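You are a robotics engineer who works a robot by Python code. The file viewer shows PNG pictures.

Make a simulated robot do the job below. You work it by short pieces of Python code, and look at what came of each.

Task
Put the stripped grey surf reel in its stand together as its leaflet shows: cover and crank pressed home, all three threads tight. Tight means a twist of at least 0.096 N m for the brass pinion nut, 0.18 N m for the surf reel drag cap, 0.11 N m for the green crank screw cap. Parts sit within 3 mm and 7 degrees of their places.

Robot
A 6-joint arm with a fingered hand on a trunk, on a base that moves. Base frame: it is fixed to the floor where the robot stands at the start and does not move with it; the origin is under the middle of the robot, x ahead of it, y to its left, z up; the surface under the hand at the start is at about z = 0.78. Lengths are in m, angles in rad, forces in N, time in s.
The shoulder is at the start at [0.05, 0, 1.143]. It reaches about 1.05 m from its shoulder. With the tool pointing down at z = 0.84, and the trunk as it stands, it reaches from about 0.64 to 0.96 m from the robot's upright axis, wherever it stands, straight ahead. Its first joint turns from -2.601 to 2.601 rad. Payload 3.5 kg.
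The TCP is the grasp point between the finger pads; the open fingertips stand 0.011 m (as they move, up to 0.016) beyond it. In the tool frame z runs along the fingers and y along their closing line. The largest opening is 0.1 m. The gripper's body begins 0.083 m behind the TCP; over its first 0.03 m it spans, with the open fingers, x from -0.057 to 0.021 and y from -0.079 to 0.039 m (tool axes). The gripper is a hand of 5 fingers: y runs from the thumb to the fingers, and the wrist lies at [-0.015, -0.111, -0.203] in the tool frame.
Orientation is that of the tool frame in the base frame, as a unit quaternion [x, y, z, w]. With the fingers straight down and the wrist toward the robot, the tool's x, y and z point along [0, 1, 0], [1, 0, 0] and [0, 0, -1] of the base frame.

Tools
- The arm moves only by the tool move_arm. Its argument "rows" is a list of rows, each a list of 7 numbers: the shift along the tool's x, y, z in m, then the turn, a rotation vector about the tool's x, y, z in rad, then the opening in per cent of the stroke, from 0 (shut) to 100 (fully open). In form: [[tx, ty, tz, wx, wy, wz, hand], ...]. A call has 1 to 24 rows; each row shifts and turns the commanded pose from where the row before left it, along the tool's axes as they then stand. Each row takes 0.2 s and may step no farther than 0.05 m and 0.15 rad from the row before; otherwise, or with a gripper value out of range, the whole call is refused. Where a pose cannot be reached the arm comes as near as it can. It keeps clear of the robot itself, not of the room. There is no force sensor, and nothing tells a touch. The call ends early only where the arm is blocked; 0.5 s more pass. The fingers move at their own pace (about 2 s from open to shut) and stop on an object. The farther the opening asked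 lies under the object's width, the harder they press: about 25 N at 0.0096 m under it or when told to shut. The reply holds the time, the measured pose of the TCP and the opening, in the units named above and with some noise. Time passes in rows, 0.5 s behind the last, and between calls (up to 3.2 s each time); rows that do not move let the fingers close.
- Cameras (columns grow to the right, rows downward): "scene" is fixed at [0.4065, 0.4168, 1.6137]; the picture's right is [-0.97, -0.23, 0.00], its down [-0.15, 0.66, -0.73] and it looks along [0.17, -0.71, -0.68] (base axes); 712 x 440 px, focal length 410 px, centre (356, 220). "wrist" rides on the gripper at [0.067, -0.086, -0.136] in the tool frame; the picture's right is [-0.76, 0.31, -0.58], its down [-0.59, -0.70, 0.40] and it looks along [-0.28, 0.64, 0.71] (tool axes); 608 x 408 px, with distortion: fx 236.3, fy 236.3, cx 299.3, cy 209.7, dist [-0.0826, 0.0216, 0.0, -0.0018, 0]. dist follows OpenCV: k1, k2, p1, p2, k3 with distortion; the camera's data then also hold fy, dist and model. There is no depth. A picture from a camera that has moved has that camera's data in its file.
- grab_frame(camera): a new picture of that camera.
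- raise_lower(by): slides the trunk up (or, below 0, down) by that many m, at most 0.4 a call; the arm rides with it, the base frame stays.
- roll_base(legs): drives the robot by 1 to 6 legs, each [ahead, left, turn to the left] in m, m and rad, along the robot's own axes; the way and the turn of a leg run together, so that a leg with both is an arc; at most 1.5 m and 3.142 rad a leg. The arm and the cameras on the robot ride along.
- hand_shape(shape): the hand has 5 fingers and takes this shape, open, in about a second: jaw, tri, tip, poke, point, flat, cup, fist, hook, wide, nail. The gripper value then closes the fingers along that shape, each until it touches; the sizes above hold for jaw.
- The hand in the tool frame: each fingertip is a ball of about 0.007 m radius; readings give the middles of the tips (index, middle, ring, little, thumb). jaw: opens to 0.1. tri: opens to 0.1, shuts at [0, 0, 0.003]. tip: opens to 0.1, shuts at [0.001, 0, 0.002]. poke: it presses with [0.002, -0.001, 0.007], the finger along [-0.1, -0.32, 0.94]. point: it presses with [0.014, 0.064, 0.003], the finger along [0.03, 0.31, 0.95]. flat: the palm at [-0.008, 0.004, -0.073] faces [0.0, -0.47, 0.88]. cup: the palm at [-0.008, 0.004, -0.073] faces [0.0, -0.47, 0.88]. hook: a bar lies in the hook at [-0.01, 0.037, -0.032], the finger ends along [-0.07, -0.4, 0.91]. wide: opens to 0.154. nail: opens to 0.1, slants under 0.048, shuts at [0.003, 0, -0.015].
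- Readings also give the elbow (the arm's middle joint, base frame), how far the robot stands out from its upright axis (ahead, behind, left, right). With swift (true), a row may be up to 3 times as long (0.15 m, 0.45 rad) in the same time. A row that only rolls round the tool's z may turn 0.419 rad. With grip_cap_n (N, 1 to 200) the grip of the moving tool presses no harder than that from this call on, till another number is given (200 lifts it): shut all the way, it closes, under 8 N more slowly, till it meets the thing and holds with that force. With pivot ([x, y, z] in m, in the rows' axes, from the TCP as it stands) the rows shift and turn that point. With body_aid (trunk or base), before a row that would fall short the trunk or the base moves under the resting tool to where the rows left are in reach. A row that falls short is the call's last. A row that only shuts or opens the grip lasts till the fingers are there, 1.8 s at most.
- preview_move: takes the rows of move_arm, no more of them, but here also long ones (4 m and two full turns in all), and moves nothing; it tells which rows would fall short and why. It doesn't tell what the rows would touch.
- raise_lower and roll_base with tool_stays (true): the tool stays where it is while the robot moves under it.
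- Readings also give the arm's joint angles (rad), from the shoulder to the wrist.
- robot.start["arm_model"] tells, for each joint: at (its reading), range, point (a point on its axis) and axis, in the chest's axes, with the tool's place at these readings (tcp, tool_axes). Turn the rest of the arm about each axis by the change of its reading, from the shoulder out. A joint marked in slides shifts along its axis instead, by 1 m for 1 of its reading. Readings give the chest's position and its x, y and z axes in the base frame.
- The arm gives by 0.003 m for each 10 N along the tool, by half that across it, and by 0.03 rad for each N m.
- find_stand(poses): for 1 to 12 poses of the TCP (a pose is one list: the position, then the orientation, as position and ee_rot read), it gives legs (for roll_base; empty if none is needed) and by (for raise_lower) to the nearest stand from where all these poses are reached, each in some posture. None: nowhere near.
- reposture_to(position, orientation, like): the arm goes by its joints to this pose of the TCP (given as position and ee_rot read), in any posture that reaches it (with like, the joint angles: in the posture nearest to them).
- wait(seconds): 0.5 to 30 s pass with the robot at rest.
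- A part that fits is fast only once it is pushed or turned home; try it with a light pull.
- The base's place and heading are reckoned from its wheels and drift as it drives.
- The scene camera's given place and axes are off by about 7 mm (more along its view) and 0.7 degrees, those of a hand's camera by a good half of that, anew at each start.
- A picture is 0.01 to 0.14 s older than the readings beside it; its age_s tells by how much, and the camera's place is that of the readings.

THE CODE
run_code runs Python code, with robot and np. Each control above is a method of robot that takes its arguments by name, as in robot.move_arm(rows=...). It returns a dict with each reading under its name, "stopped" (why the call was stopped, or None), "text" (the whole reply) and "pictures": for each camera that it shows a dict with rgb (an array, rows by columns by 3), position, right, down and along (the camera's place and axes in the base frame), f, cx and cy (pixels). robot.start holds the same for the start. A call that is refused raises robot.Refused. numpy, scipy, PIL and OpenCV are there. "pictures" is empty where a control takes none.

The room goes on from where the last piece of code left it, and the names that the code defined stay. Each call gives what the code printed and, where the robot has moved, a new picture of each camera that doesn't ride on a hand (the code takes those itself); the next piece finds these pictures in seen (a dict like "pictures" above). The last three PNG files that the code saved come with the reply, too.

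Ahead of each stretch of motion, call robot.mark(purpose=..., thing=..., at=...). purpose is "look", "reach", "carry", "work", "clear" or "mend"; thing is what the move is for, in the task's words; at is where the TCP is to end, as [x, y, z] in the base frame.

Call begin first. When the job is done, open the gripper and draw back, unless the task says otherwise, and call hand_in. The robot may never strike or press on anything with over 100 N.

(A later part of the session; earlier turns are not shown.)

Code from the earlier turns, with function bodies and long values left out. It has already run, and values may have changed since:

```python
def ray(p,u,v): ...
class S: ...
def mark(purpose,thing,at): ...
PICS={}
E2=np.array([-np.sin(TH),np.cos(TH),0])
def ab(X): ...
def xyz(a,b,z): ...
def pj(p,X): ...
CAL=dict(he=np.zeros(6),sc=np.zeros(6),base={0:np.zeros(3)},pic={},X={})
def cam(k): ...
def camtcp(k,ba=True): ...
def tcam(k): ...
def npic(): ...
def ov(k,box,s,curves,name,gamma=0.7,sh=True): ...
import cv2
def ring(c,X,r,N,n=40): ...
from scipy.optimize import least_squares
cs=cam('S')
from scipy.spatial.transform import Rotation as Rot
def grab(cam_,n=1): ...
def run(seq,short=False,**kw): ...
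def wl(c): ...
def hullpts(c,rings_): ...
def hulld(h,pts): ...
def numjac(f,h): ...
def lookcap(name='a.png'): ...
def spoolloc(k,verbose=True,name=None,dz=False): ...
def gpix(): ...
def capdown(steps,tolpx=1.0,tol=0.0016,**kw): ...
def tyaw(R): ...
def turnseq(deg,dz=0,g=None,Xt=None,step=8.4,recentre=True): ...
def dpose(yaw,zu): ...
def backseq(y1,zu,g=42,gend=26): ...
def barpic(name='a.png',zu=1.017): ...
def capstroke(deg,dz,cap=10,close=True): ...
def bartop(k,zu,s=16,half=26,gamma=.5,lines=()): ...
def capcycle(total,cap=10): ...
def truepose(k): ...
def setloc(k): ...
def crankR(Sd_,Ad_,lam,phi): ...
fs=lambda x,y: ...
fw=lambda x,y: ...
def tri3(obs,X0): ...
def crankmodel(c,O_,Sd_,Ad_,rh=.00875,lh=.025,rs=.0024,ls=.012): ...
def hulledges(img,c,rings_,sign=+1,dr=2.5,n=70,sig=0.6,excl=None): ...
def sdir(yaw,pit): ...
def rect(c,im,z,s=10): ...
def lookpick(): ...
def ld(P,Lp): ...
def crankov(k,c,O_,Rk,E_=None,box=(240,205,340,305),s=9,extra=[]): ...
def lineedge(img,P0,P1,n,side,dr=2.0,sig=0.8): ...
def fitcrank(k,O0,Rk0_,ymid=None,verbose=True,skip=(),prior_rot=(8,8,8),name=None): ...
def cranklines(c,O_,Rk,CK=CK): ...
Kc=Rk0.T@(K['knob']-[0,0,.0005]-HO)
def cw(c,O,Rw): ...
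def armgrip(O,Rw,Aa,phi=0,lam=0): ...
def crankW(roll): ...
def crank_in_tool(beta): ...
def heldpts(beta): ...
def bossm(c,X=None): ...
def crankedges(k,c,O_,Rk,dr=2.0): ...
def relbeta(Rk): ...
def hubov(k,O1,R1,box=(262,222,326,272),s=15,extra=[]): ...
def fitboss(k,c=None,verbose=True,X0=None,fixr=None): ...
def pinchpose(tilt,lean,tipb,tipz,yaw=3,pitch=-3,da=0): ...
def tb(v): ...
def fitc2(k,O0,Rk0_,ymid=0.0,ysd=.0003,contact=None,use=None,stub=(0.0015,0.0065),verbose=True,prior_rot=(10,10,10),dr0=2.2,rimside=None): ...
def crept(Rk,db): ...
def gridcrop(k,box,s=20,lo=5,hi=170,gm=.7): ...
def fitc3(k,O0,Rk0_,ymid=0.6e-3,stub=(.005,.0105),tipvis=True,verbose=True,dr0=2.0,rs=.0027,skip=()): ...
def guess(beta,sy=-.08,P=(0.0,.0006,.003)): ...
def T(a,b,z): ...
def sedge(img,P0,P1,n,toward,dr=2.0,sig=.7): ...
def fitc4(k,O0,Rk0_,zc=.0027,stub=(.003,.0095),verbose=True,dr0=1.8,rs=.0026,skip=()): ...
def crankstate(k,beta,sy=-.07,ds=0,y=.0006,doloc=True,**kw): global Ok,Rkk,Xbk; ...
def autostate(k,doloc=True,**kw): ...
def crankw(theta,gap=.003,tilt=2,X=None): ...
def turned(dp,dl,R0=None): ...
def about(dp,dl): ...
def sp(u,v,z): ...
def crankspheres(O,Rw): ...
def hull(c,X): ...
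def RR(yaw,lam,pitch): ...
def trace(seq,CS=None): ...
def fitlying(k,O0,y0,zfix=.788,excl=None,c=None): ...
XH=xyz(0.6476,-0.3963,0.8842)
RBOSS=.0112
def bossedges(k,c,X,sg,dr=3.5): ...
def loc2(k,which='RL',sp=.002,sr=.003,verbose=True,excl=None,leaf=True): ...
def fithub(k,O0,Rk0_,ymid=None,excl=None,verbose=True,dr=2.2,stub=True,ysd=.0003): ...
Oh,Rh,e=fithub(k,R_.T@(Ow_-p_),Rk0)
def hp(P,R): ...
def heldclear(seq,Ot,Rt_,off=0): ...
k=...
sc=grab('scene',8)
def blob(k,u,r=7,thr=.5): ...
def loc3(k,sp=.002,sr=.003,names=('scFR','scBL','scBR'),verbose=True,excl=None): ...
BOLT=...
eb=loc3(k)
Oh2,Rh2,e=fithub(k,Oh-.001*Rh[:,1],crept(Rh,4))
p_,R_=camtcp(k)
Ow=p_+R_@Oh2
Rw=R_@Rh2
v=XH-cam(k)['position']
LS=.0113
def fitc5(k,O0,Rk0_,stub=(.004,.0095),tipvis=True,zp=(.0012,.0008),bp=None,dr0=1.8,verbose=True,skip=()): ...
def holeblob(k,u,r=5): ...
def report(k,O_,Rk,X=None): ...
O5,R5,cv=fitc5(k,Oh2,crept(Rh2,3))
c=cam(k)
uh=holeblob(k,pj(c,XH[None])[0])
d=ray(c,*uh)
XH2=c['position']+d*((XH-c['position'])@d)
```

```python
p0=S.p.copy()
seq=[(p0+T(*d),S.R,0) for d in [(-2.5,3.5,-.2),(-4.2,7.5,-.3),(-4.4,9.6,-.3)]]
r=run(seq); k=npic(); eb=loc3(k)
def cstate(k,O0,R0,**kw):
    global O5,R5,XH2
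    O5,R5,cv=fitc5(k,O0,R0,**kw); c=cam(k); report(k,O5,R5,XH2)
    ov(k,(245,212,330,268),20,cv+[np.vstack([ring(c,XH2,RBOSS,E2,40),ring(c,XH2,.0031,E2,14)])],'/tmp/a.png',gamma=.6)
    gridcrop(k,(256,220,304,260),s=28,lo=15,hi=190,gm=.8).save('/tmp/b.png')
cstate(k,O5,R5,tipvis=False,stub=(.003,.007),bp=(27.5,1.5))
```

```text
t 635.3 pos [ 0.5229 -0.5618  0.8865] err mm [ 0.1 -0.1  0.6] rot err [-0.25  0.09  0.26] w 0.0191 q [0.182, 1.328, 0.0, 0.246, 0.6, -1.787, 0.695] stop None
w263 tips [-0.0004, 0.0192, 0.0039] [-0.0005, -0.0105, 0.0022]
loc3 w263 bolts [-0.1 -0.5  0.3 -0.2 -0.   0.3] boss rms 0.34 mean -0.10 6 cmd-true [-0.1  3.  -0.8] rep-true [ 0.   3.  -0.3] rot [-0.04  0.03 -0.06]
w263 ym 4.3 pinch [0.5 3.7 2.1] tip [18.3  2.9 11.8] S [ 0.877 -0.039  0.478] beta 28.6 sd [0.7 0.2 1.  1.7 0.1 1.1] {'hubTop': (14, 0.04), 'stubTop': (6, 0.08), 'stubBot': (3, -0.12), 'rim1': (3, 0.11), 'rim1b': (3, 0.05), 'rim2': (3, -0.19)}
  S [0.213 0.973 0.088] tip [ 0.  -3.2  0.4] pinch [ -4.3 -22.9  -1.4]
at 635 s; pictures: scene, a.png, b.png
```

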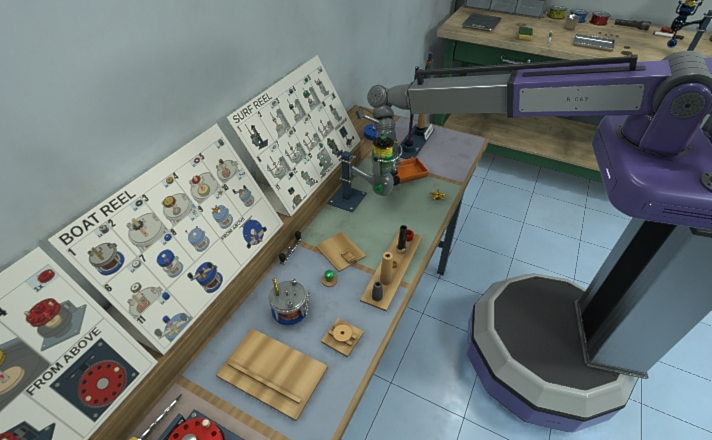

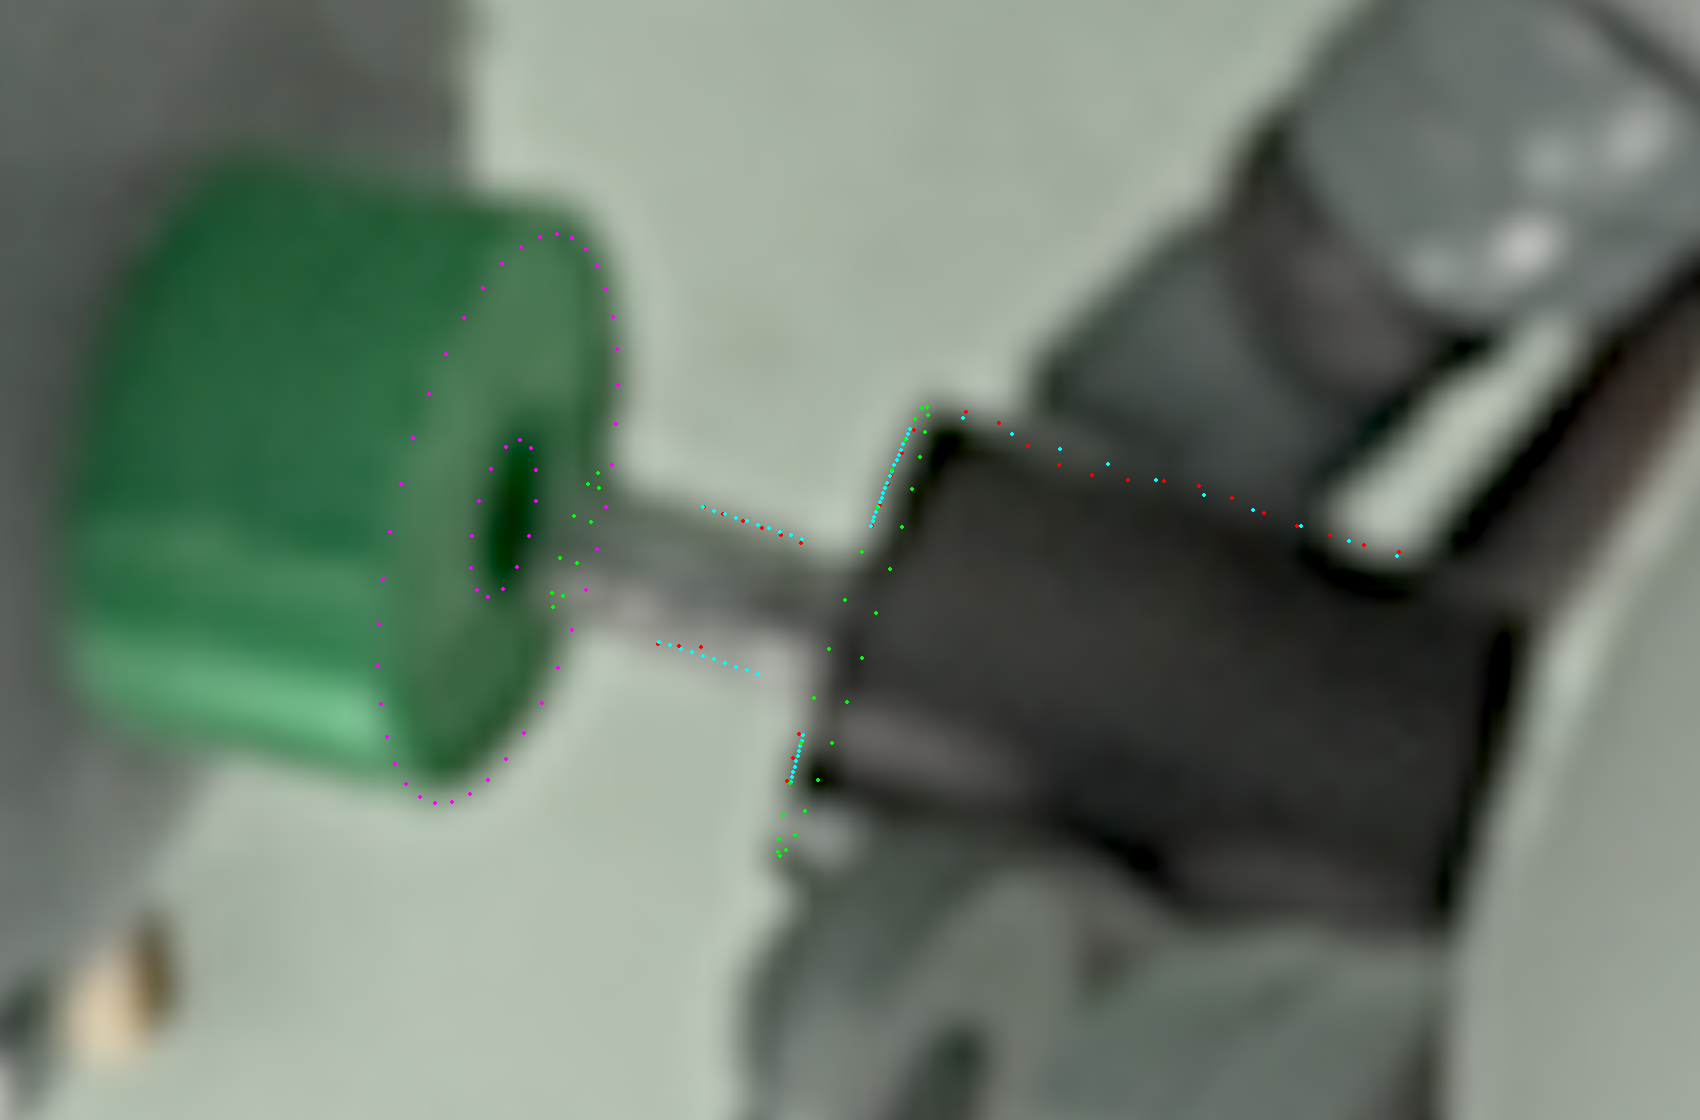

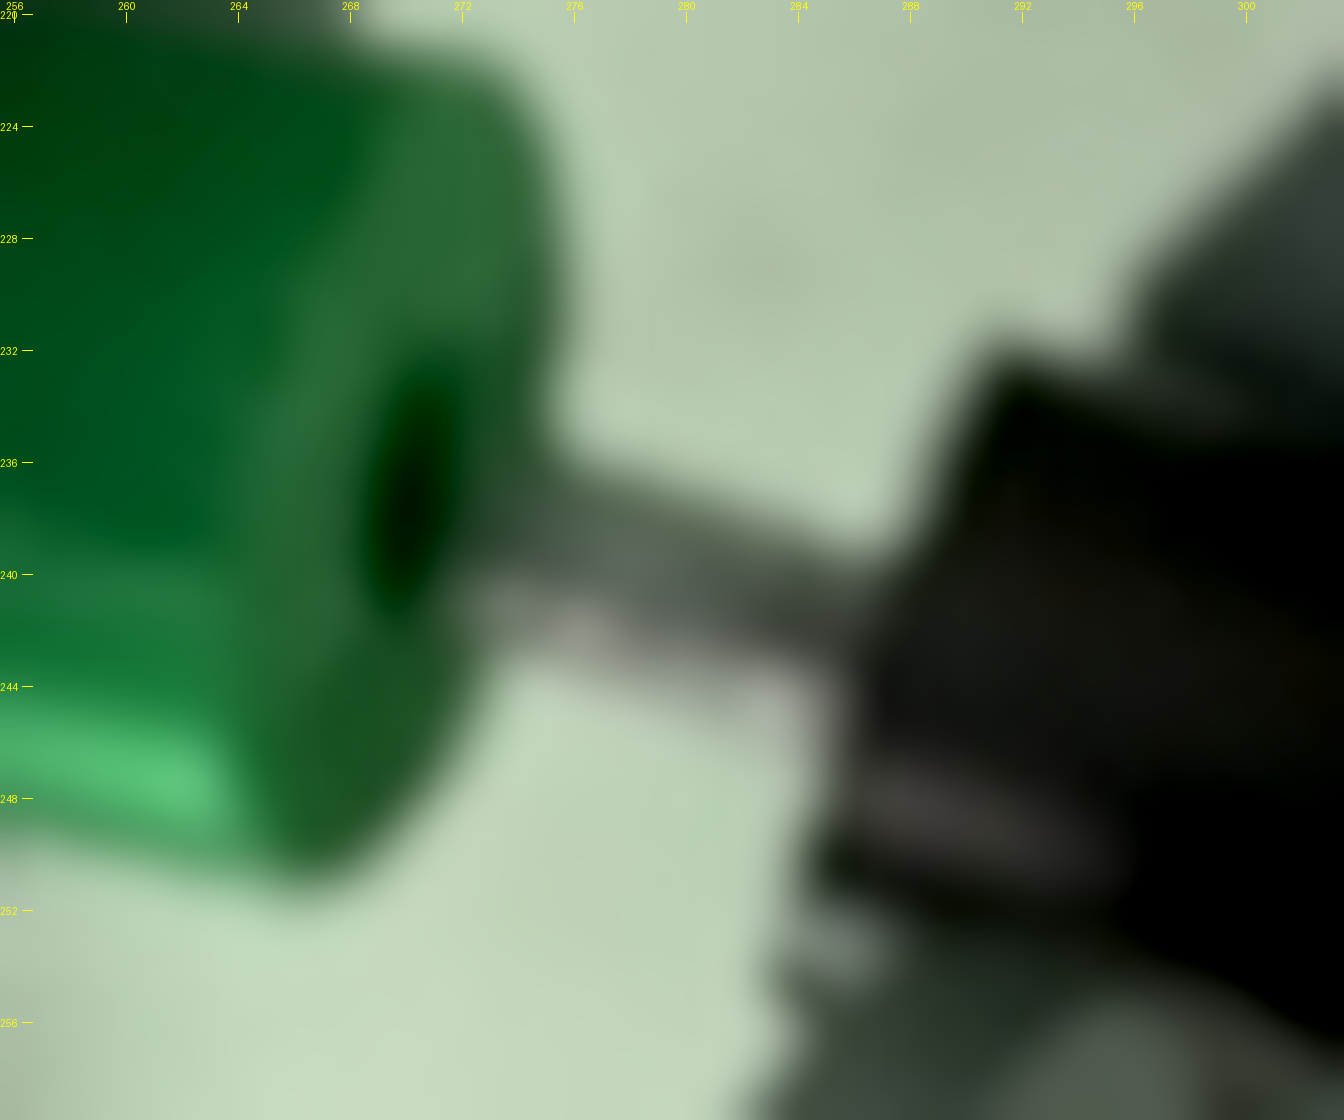

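```python
p0=S.p.copy()
seq=[(p0+T(*d),S.R,0) for d in [(.9,1.6,-.1),(.9,3.0,-.1),(.6,3.9,-.4),(.2,4.7,-.8)]]
mark('work','crank',seq[-1][0])
r=run(seq); k=npic(); eb=loc3(k)
cstate(k,O5,R5,tipvis=False,stub=(.003,.006),bp=(28,2))
```

```text
t 636.4 pos [ 0.5235 -0.5596  0.8846] err mm [-0.6 -2.4 -0.5] rot err [-0.34  0.14  0.15] w 0.0196 q [0.176, 1.326, 0.0, 0.248, 0.6, -1.784, 0.7] stop None
w264 tips [0.0006, 0.0182, 0.0032] [-0.001, -0.0117, 0.0022]
loc3 w264 bolts [-0.2 -0.6  0.4 -0.3 -0.   0.4] boss rms 0.25 mean -0.11 5 cmd-true [-0.4  5.2 -1.3] rep-true [-0.4  2.7 -1.9] rot [-0.04  0.04 -0.1 ]
w264 ym 3.3 pinch [1.4 3.2 1.2] tip [19.3  1.8 10.6] S [ 0.882 -0.071  0.466] beta 27.8 sd [0.4 1.7 0.6 1.9 0.1 1.3] {'hubTop': (14, 0.02), 'stubTop': (6, -0.01), 'stubBot': (3, 0.07)}
  S [0.217 0.969 0.121] tip [ 1.8 -0.7  1.5] pinch [ -2.6 -20.3  -0.9]
at 636 s; pictures: scene, a.png, b.png
```

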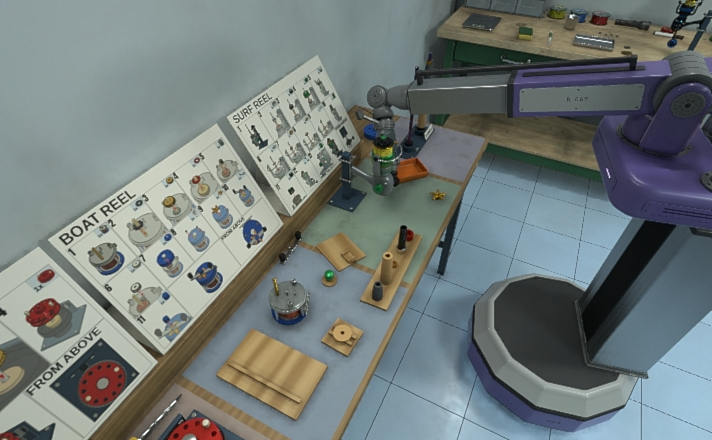

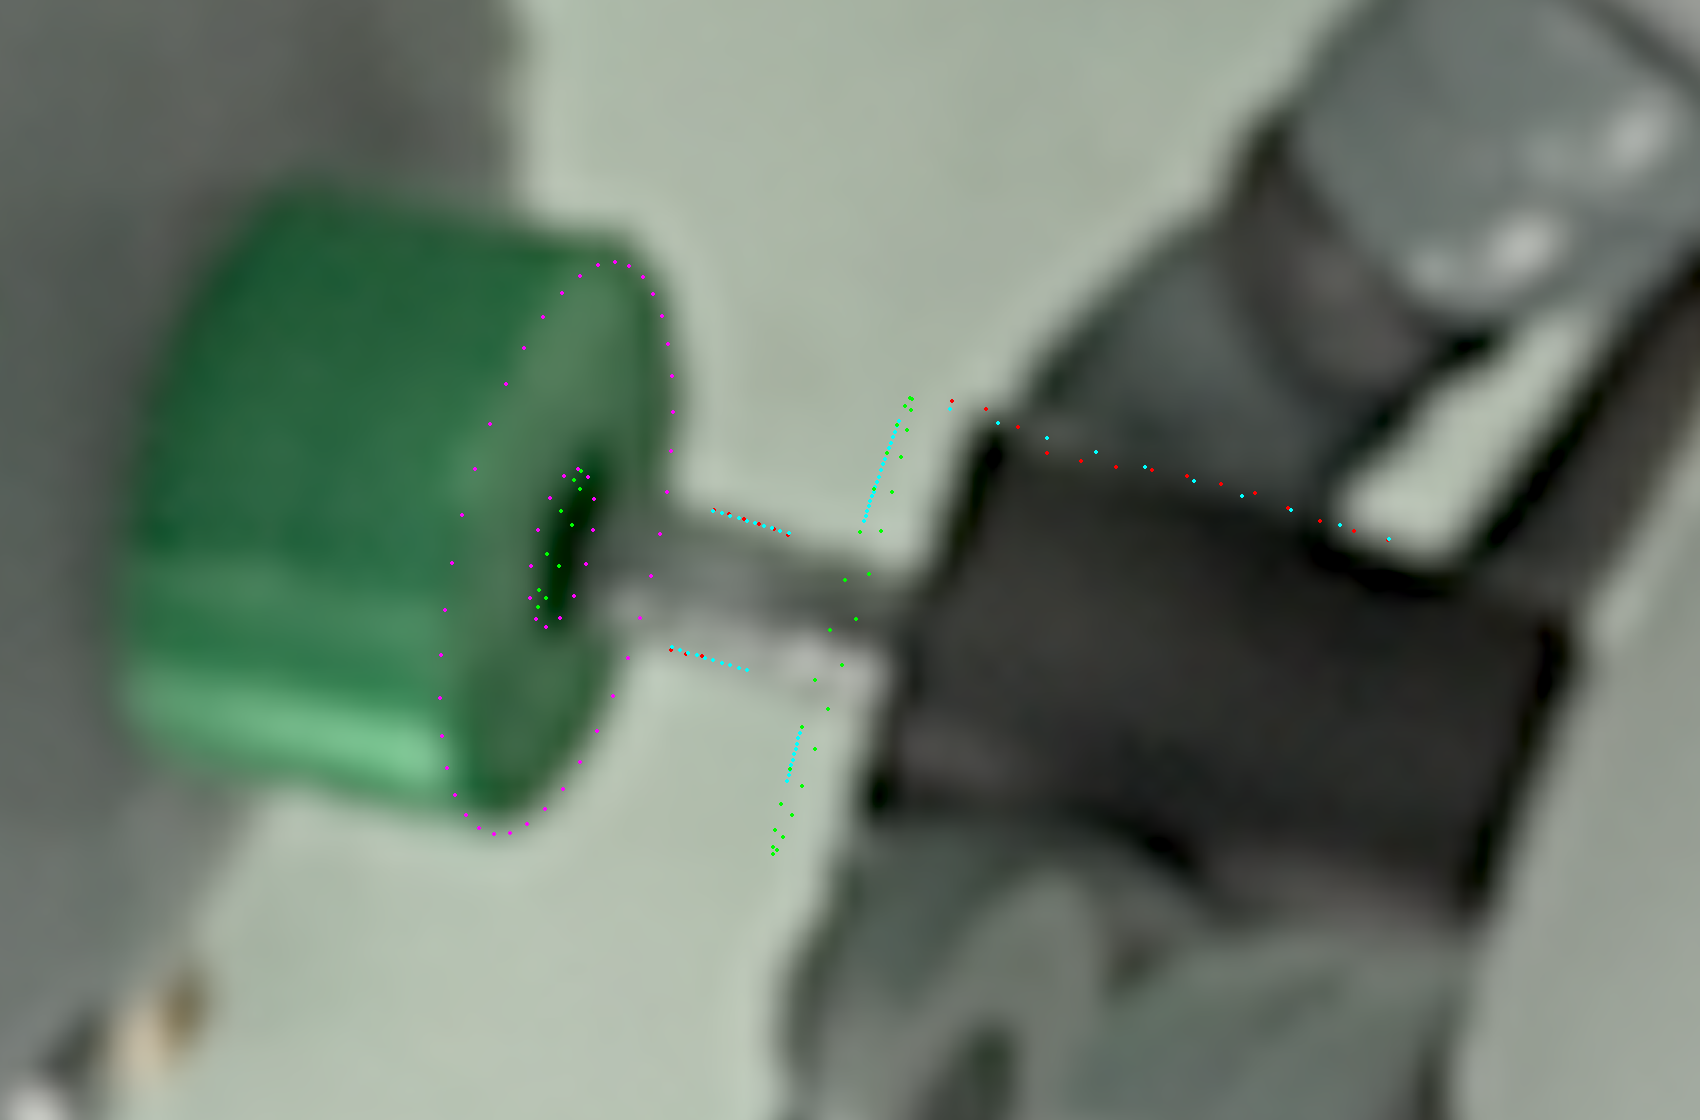

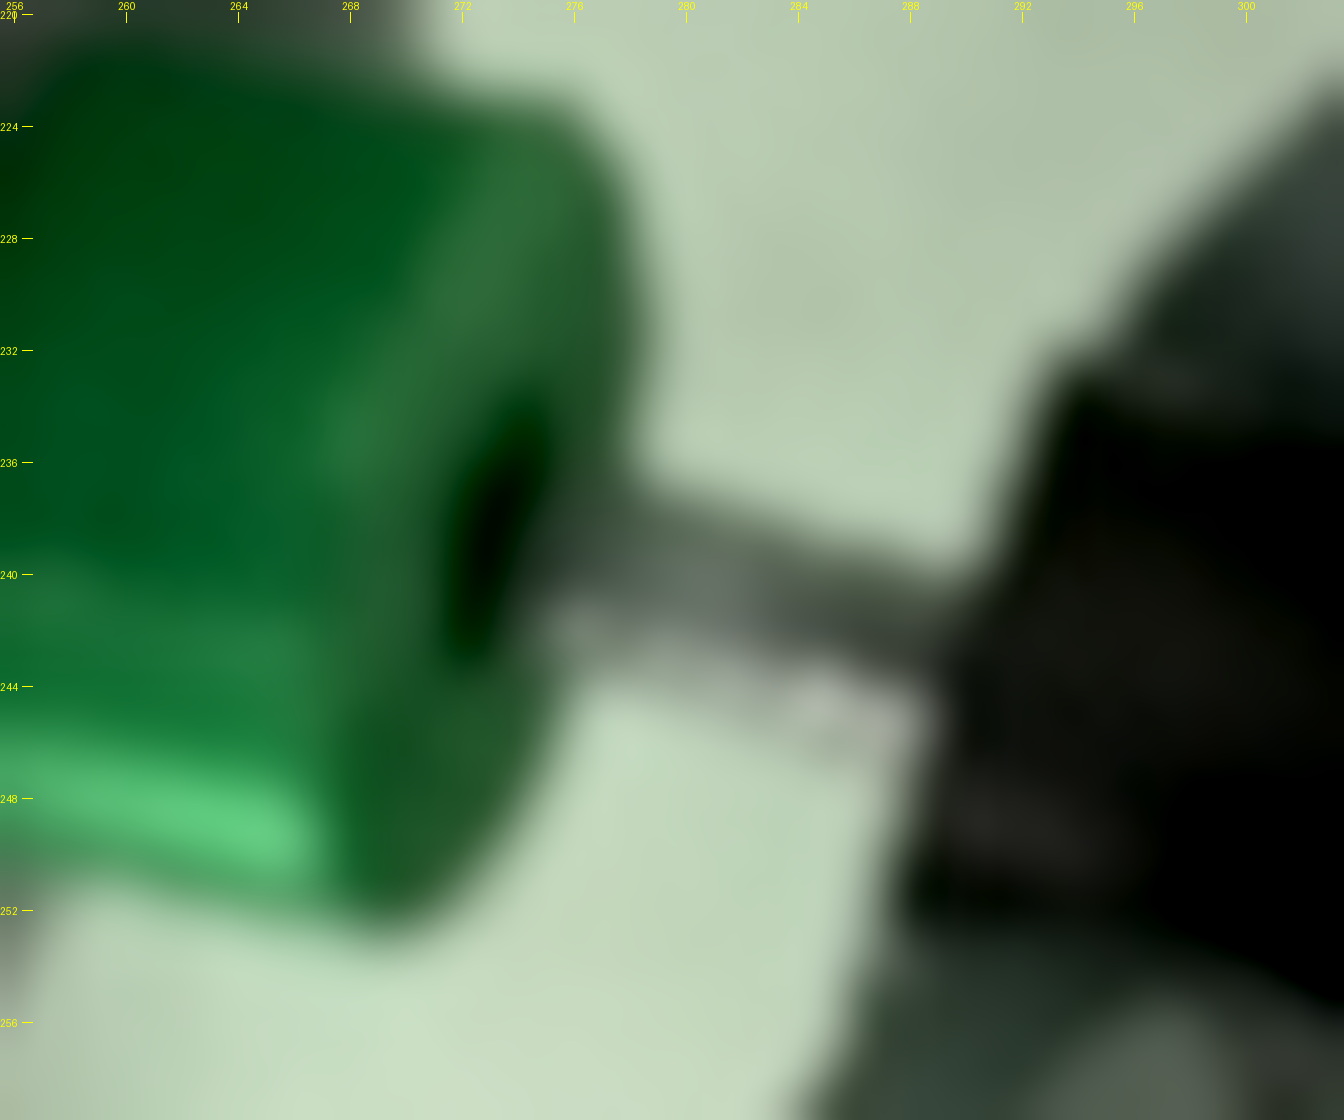

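```python
k='w264'
O64,R64,cv=fitc5(k,O5-.0024*R5[:,1],R5,tipvis=False,stub=(.003,.008),bp=(28,2))
c=cam('w263'); print('hole in w263',holeblob('w263',pj(c,XH2[None])[0],r=4),pj(c,XH2[None])[0])
def shiftboss(k0,k1,X):
    "how the boss has moved between two pictures beyond what the poses say (template on its body)"
    u0=pj(cam(k0),(X+.004*E2)[None])[0]; u1=pj(cam(k1),(X+.004*E2)[None])[0]
    g0=np.clip(PICS[k0]['rgb'],0,255).astype(np.float32); g1=np.clip(PICS[k1]['rgb'],0,255).astype(np.float32)
    yy,xx=np.mgrid[-19:20,-14:13].astype(np.float32); m=~((xx>1)&(np.abs(yy-1.5-.25*xx)<7))
    f=lambda g,u:np.stack([cv2.remap(g[...,j],xx+np.float32(u[0]),yy+np.float32(u[1]),cv2.INTER_CUBIC) for j in range(3)],-1)[m]
    a=f(g0,u0); s=least_squares(lambda d:(f(g1,u1+d)-a).ravel(),np.zeros(2),jac=numjac(lambda d:(f(g1,u1+d)-a).ravel(),np.array([.2,.2])),loss='soft_l1',f_scale=5); return s.x
def onface(k,u,db=0,X=None):
    X=XH2 if X is None else X; c=cam(k); d=ray(c,*u); return c['position']+d*(((X+db*E2)-c['position'])@E2)/(d@E2)
d=shiftboss('w262',k,XH2); print('extra shift',d)
c=cam(k); uh=pj(c,XH2[None])[0]+d; ut=pj(tcam(k),(O64+(.025+LS)*R64[:,1])[None])[0]; print('hole',uh,'tip',ut)
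for db in (-.0003,-.00065,-.001): print(db,(tb(onface(k,ut,db)-onface(k,uh))*1e3).round(1))
ov(k,(245,212,330,268),20,cv+[uh[None]],'/tmp/a.png',gamma=.6)
```

```text
w264 ym 3.3 pinch [-0.9  3.6  0.3] tip [16.9  2.3 10. ] S [ 0.876 -0.064  0.478] beta 28.6 sd [0.5 0.2 0.8 1.7 0.1 1.1] {'hubTop': (14, 0.01), 'stubTop': (6, 0.02), 'stubBot': (2, -0.02), 'rim1': (3, 0.08), 'rim1b': (3, 0.08), 'rim2': (3, -0.16)}
hole in w263 [270.24   237.5181] [269.7379 237.4471]
extra shift [ 0.2798 -0.0567]
hole [272.915  238.8451] tip [275.6554 239.4565]
-0.0003 [-3.9 -0.3 -4.2]
-0.00065 [-3.2 -0.7 -3.5]
-0.001 [-2.5 -1.  -2.8]
at 636 s; pictures: a.png
```

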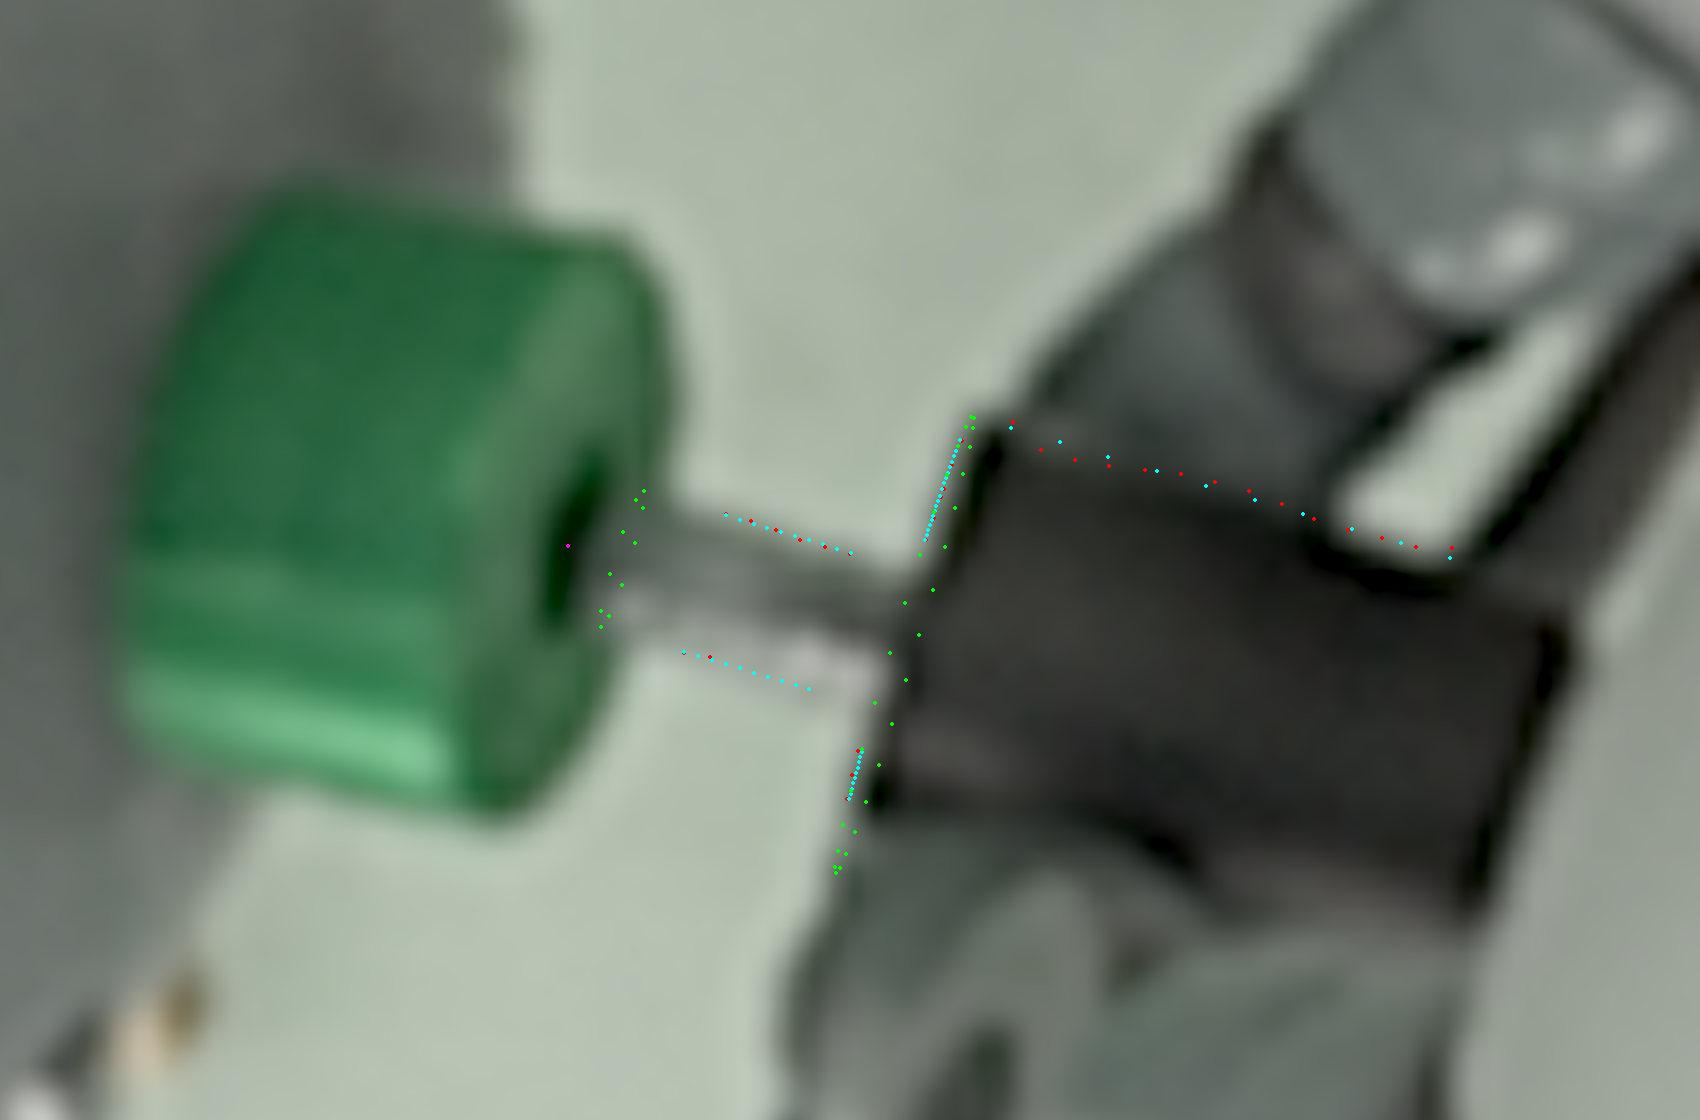

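```python
p0=S.p.copy()
seq=[(p0+T(*d),S.R,0) for d in [(0,-4.0,0),(1.6,-5.2,1.6),(3.5,-5.2,3.5)]]
r=run(seq); k=npic(); eb=loc3(k)
def tipstate(k,O0,R0,**kw):
    global O5,R5
    O5,R5,cv=fitc5(k,O0,R0,**kw); d=shiftboss('w262',k,XH2); c=cam(k); uh=pj(c,XH2[None])[0]+d; ut=pj(tcam(k),(O5+(.025+LS)*R5[:,1])[None])[0]
    print('hole',uh.round(2),'tip',ut.round(2),'d',d.round(2)); report(k,O5,R5,XH2)
    for db in (-.0025,-.0015,-.00065,0,.001): print('  if b=%.1f'%(db*1e3),(tb(onface(k,ut,db)-onface(k,uh))*1e3).round(1))
    ov(k,(245,212,330,268),20,cv+[uh[None]],'/tmp/a.png',gamma=.6)
    gridcrop(k,(256,220,304,260),s=28,lo=15,hi=190,gm=.8).save('/tmp/b.png')
tipstate(k,O64+.0015*R64[:,1],R64,tipvis=False,stub=(.003,.008),bp=(28,2))
```

```text
t 637.7 pos [ 0.5255 -0.5638  0.8897] err mm [-0.7 -0.7  1.1] rot err [-0.22  0.01  0.19] w 0.0201 q [0.182, 1.333, 0.0, 0.25, 0.6, -1.792, 0.698] stop None
w265 tips [0.0006, 0.0182, 0.0032] [0.0009, -0.011, 0.0026]
loc3 w265 bolts [-0.1 -0.7  0.4 -0.2 -0.1  0.3] boss rms 0.31 mean -0.14 5 cmd-true [ 0.2  2.4 -1.9] rep-true [-0.3  1.5 -0.8] rot [-0.04  0.05 -0.05]
w265 ym 3.6 pinch [0.6 3.4 1.1] tip [18.4  3.5 10.7] S [0.881 0.002 0.473] beta 28.3 sd [0.4 0.2 0.6 1.6 0.1 1.1] {'hubTop': (14, 0.03), 'stubTop': (6, -0.07), 'stubBot': (3, 0.21), 'rim1': (3, 0.09), 'rim1b': (3, 0.13), 'rim2': (3, -0.29)}
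hole [271.57 237.7 ] tip [274.2  237.41] d [-0.46 -0.18]
  S [0.228 0.972 0.048] tip [ 4.4 -3.7  3.8] pinch [ -0.2 -23.5   2.8]
  if b=-2.5 [ 1.3 -2.5  0.4]
  if b=-1.5 [-0.6 -1.5 -1.7]
  if b=-0.7 [-2.2 -0.7 -3.5]
  if b=0.0 [-3.5 -0.  -4.8]
  if b=1.0 [-5.3  1.  -6.9]
at 638 s; pictures: scene, a.png, b.png
```

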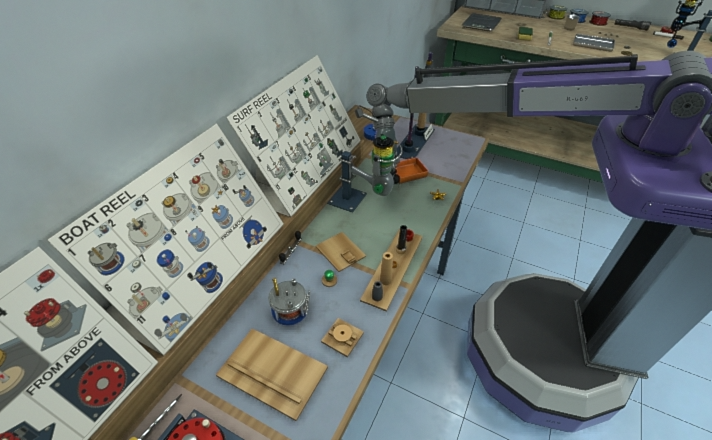

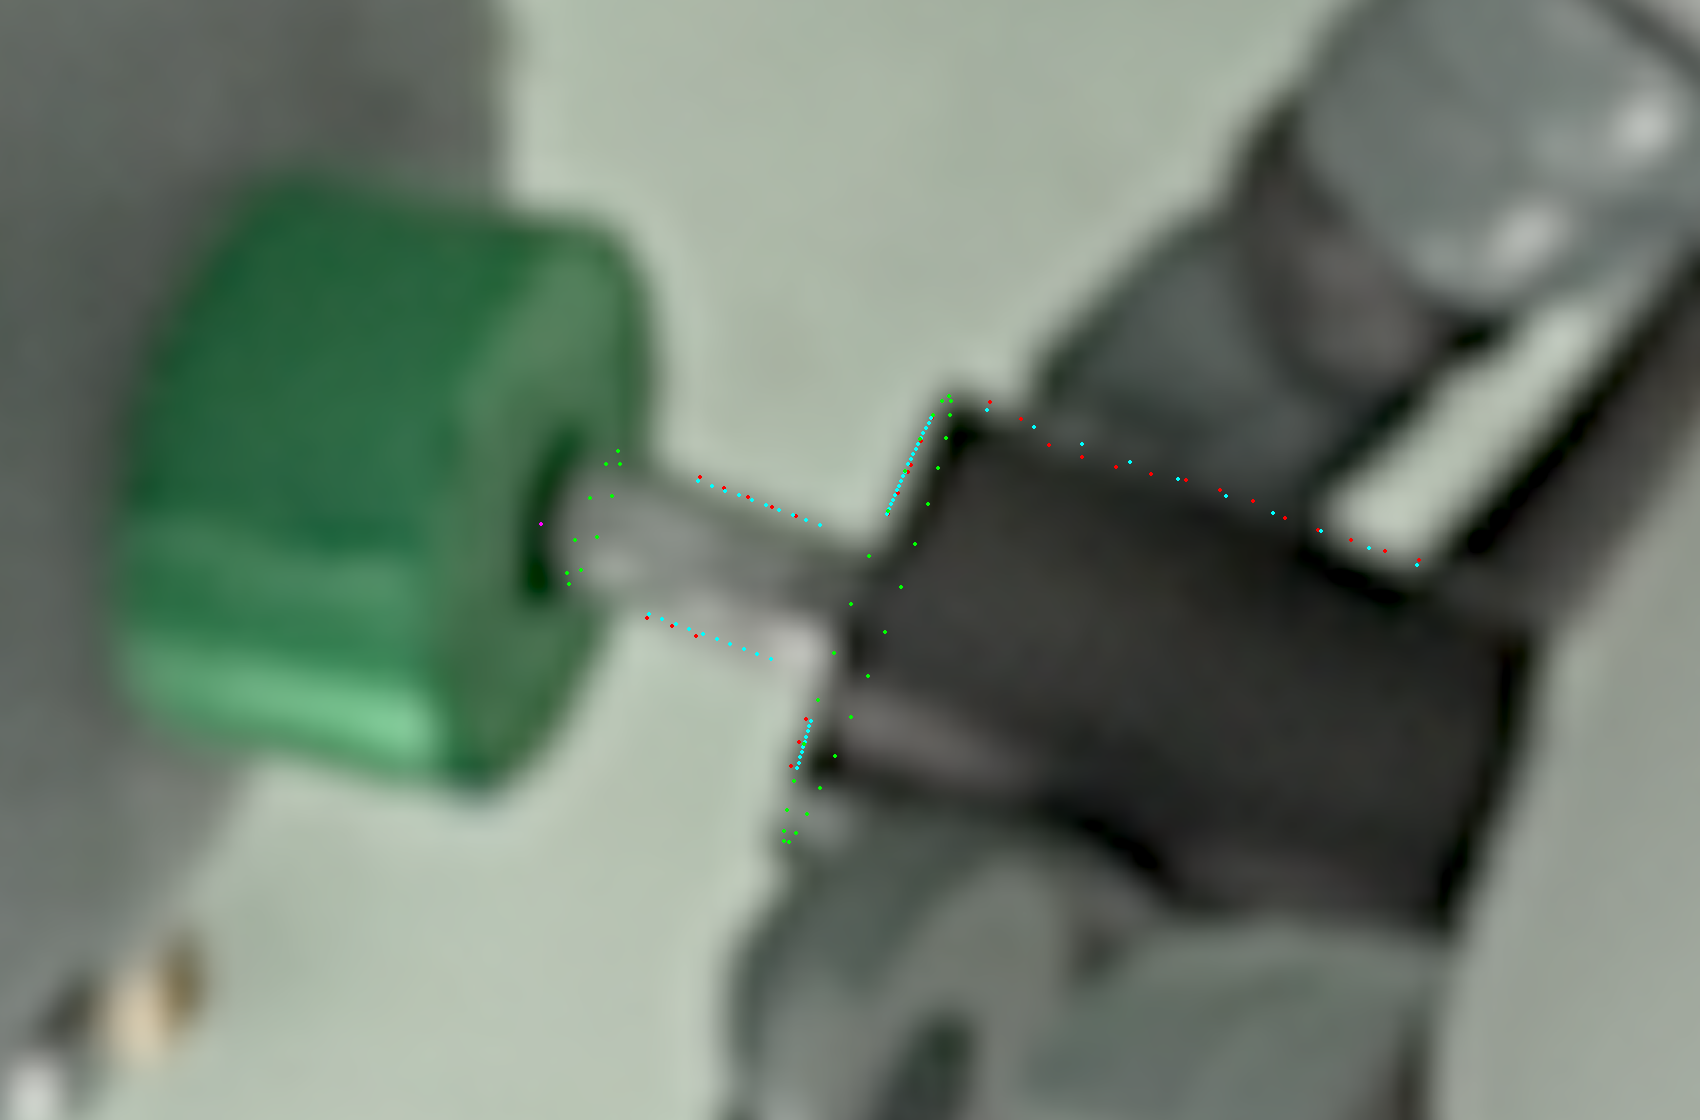

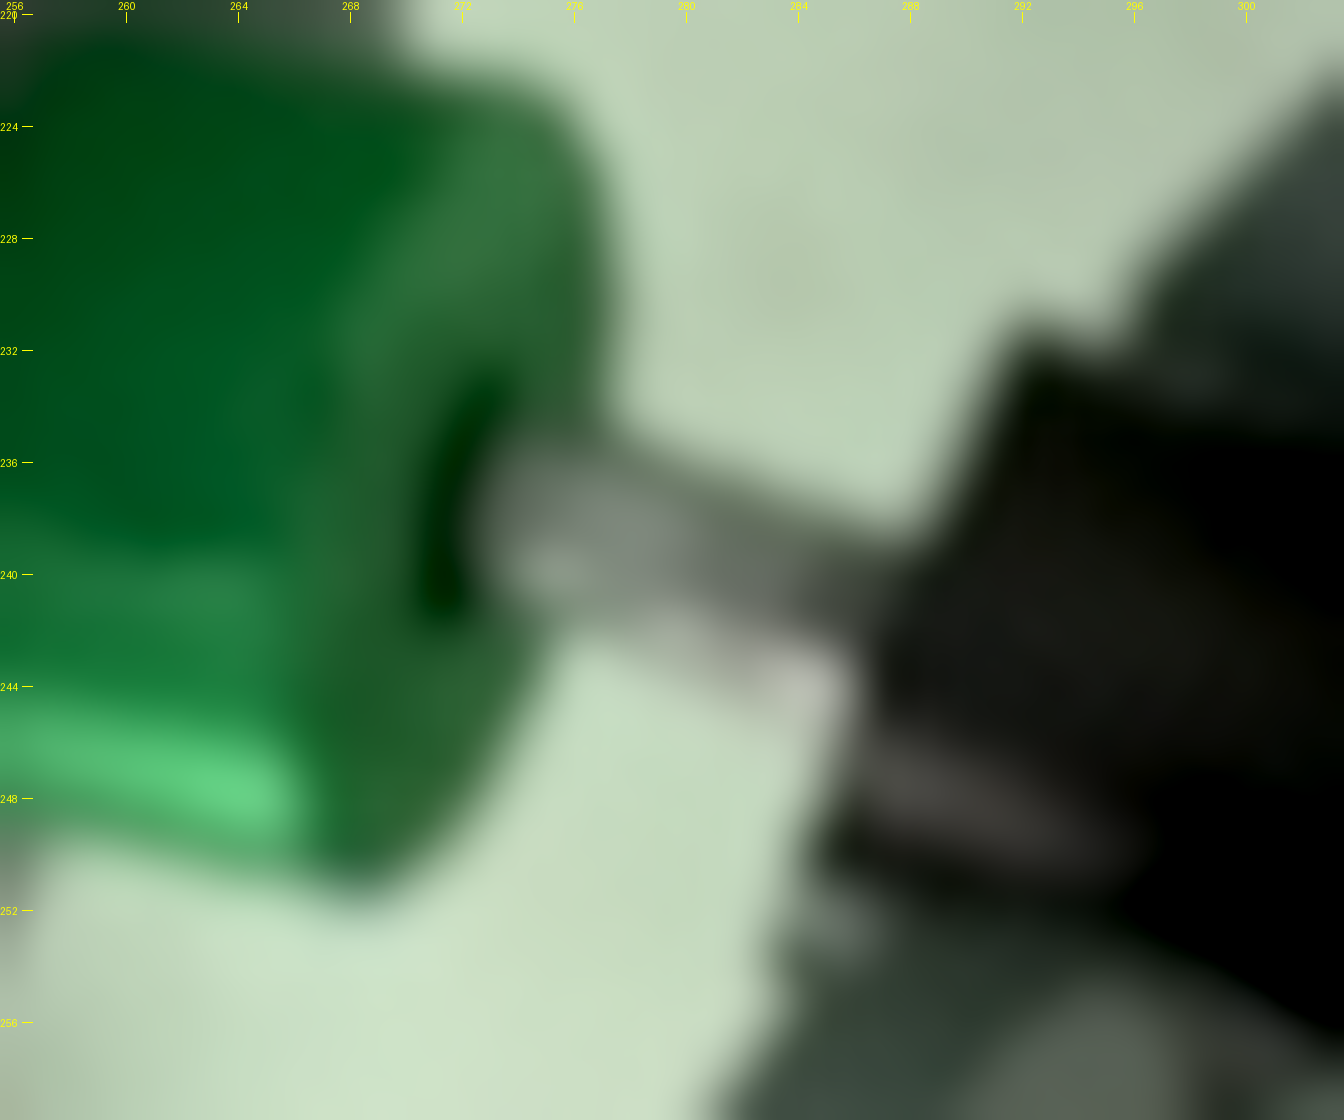

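```python
LS=.012
p0=S.p.copy()
seq=[(p0+T(*d),S.R,0) for d in [(-.3,1.2,.2),(-.8,1.9,-.3),(-1.4,2.3,-.9),(-2.0,2.6,-1.4),(-2.6,3.0,-1.9)]]
r=run(seq); k=npic(); eb=loc3(k)
tipstate(k,O5,R5,tipvis=False,stub=(.003,.006),bp=(26,3),dr0=2.4)
```

```text
t 638.8 pos [ 0.5249 -0.5604  0.8865] err mm [ 0.5 -0.9 -0.2] rot err [-0.22  0.01  0.19] w 0.0201 q [0.18, 1.33, 0.0, 0.248, 0.602, -1.787, 0.698] stop None
w266 tips [0.0006, 0.0182, 0.0032] [0.0009, -0.011, 0.0026]
loc3 w266 bolts [-0.1 -0.5  0.5 -0.2 -0.   0.3] boss rms 0.25 mean -0.11 5 cmd-true [-0.2  3.7 -1.3] rep-true [ 0.5  3.  -1.6] rot [-0.06  0.04 -0.07]
w266 ym 3.6 pinch [0.4 3.5 1.1] tip [18.8  3.7 11.2] S [0.877 0.009 0.481] beta 28.8 sd [0.4 0.3 0.6 2.4 0.1 1.6] {'hubTop': (14, 0.03), 'stubTop': (6, -0.04), 'stubBot': (3, 0.13), 'rim1': (3, 0.13), 'rim1b': (3, 0.09), 'rim2': (3, -0.3)}
hole [272.95 237.86] tip [273.54 237.16] d [ 0.23 -0.2 ]
  S [0.222 0.974 0.042] tip [ 2.2 -1.3  1.2] pinch [ -2.5 -21.8   0.3]
  if b=-2.5 [ 4.4 -2.5  4. ]
  if b=-1.5 [ 2.6 -1.5  1.9]
  if b=-0.7 [ 1.  -0.6  0.2]
  if b=0.0 [-0.2 -0.  -1.1]
  if b=1.0 [-2.   1.  -3.2]
at 639 s; pictures: scene, a.png, b.png
```

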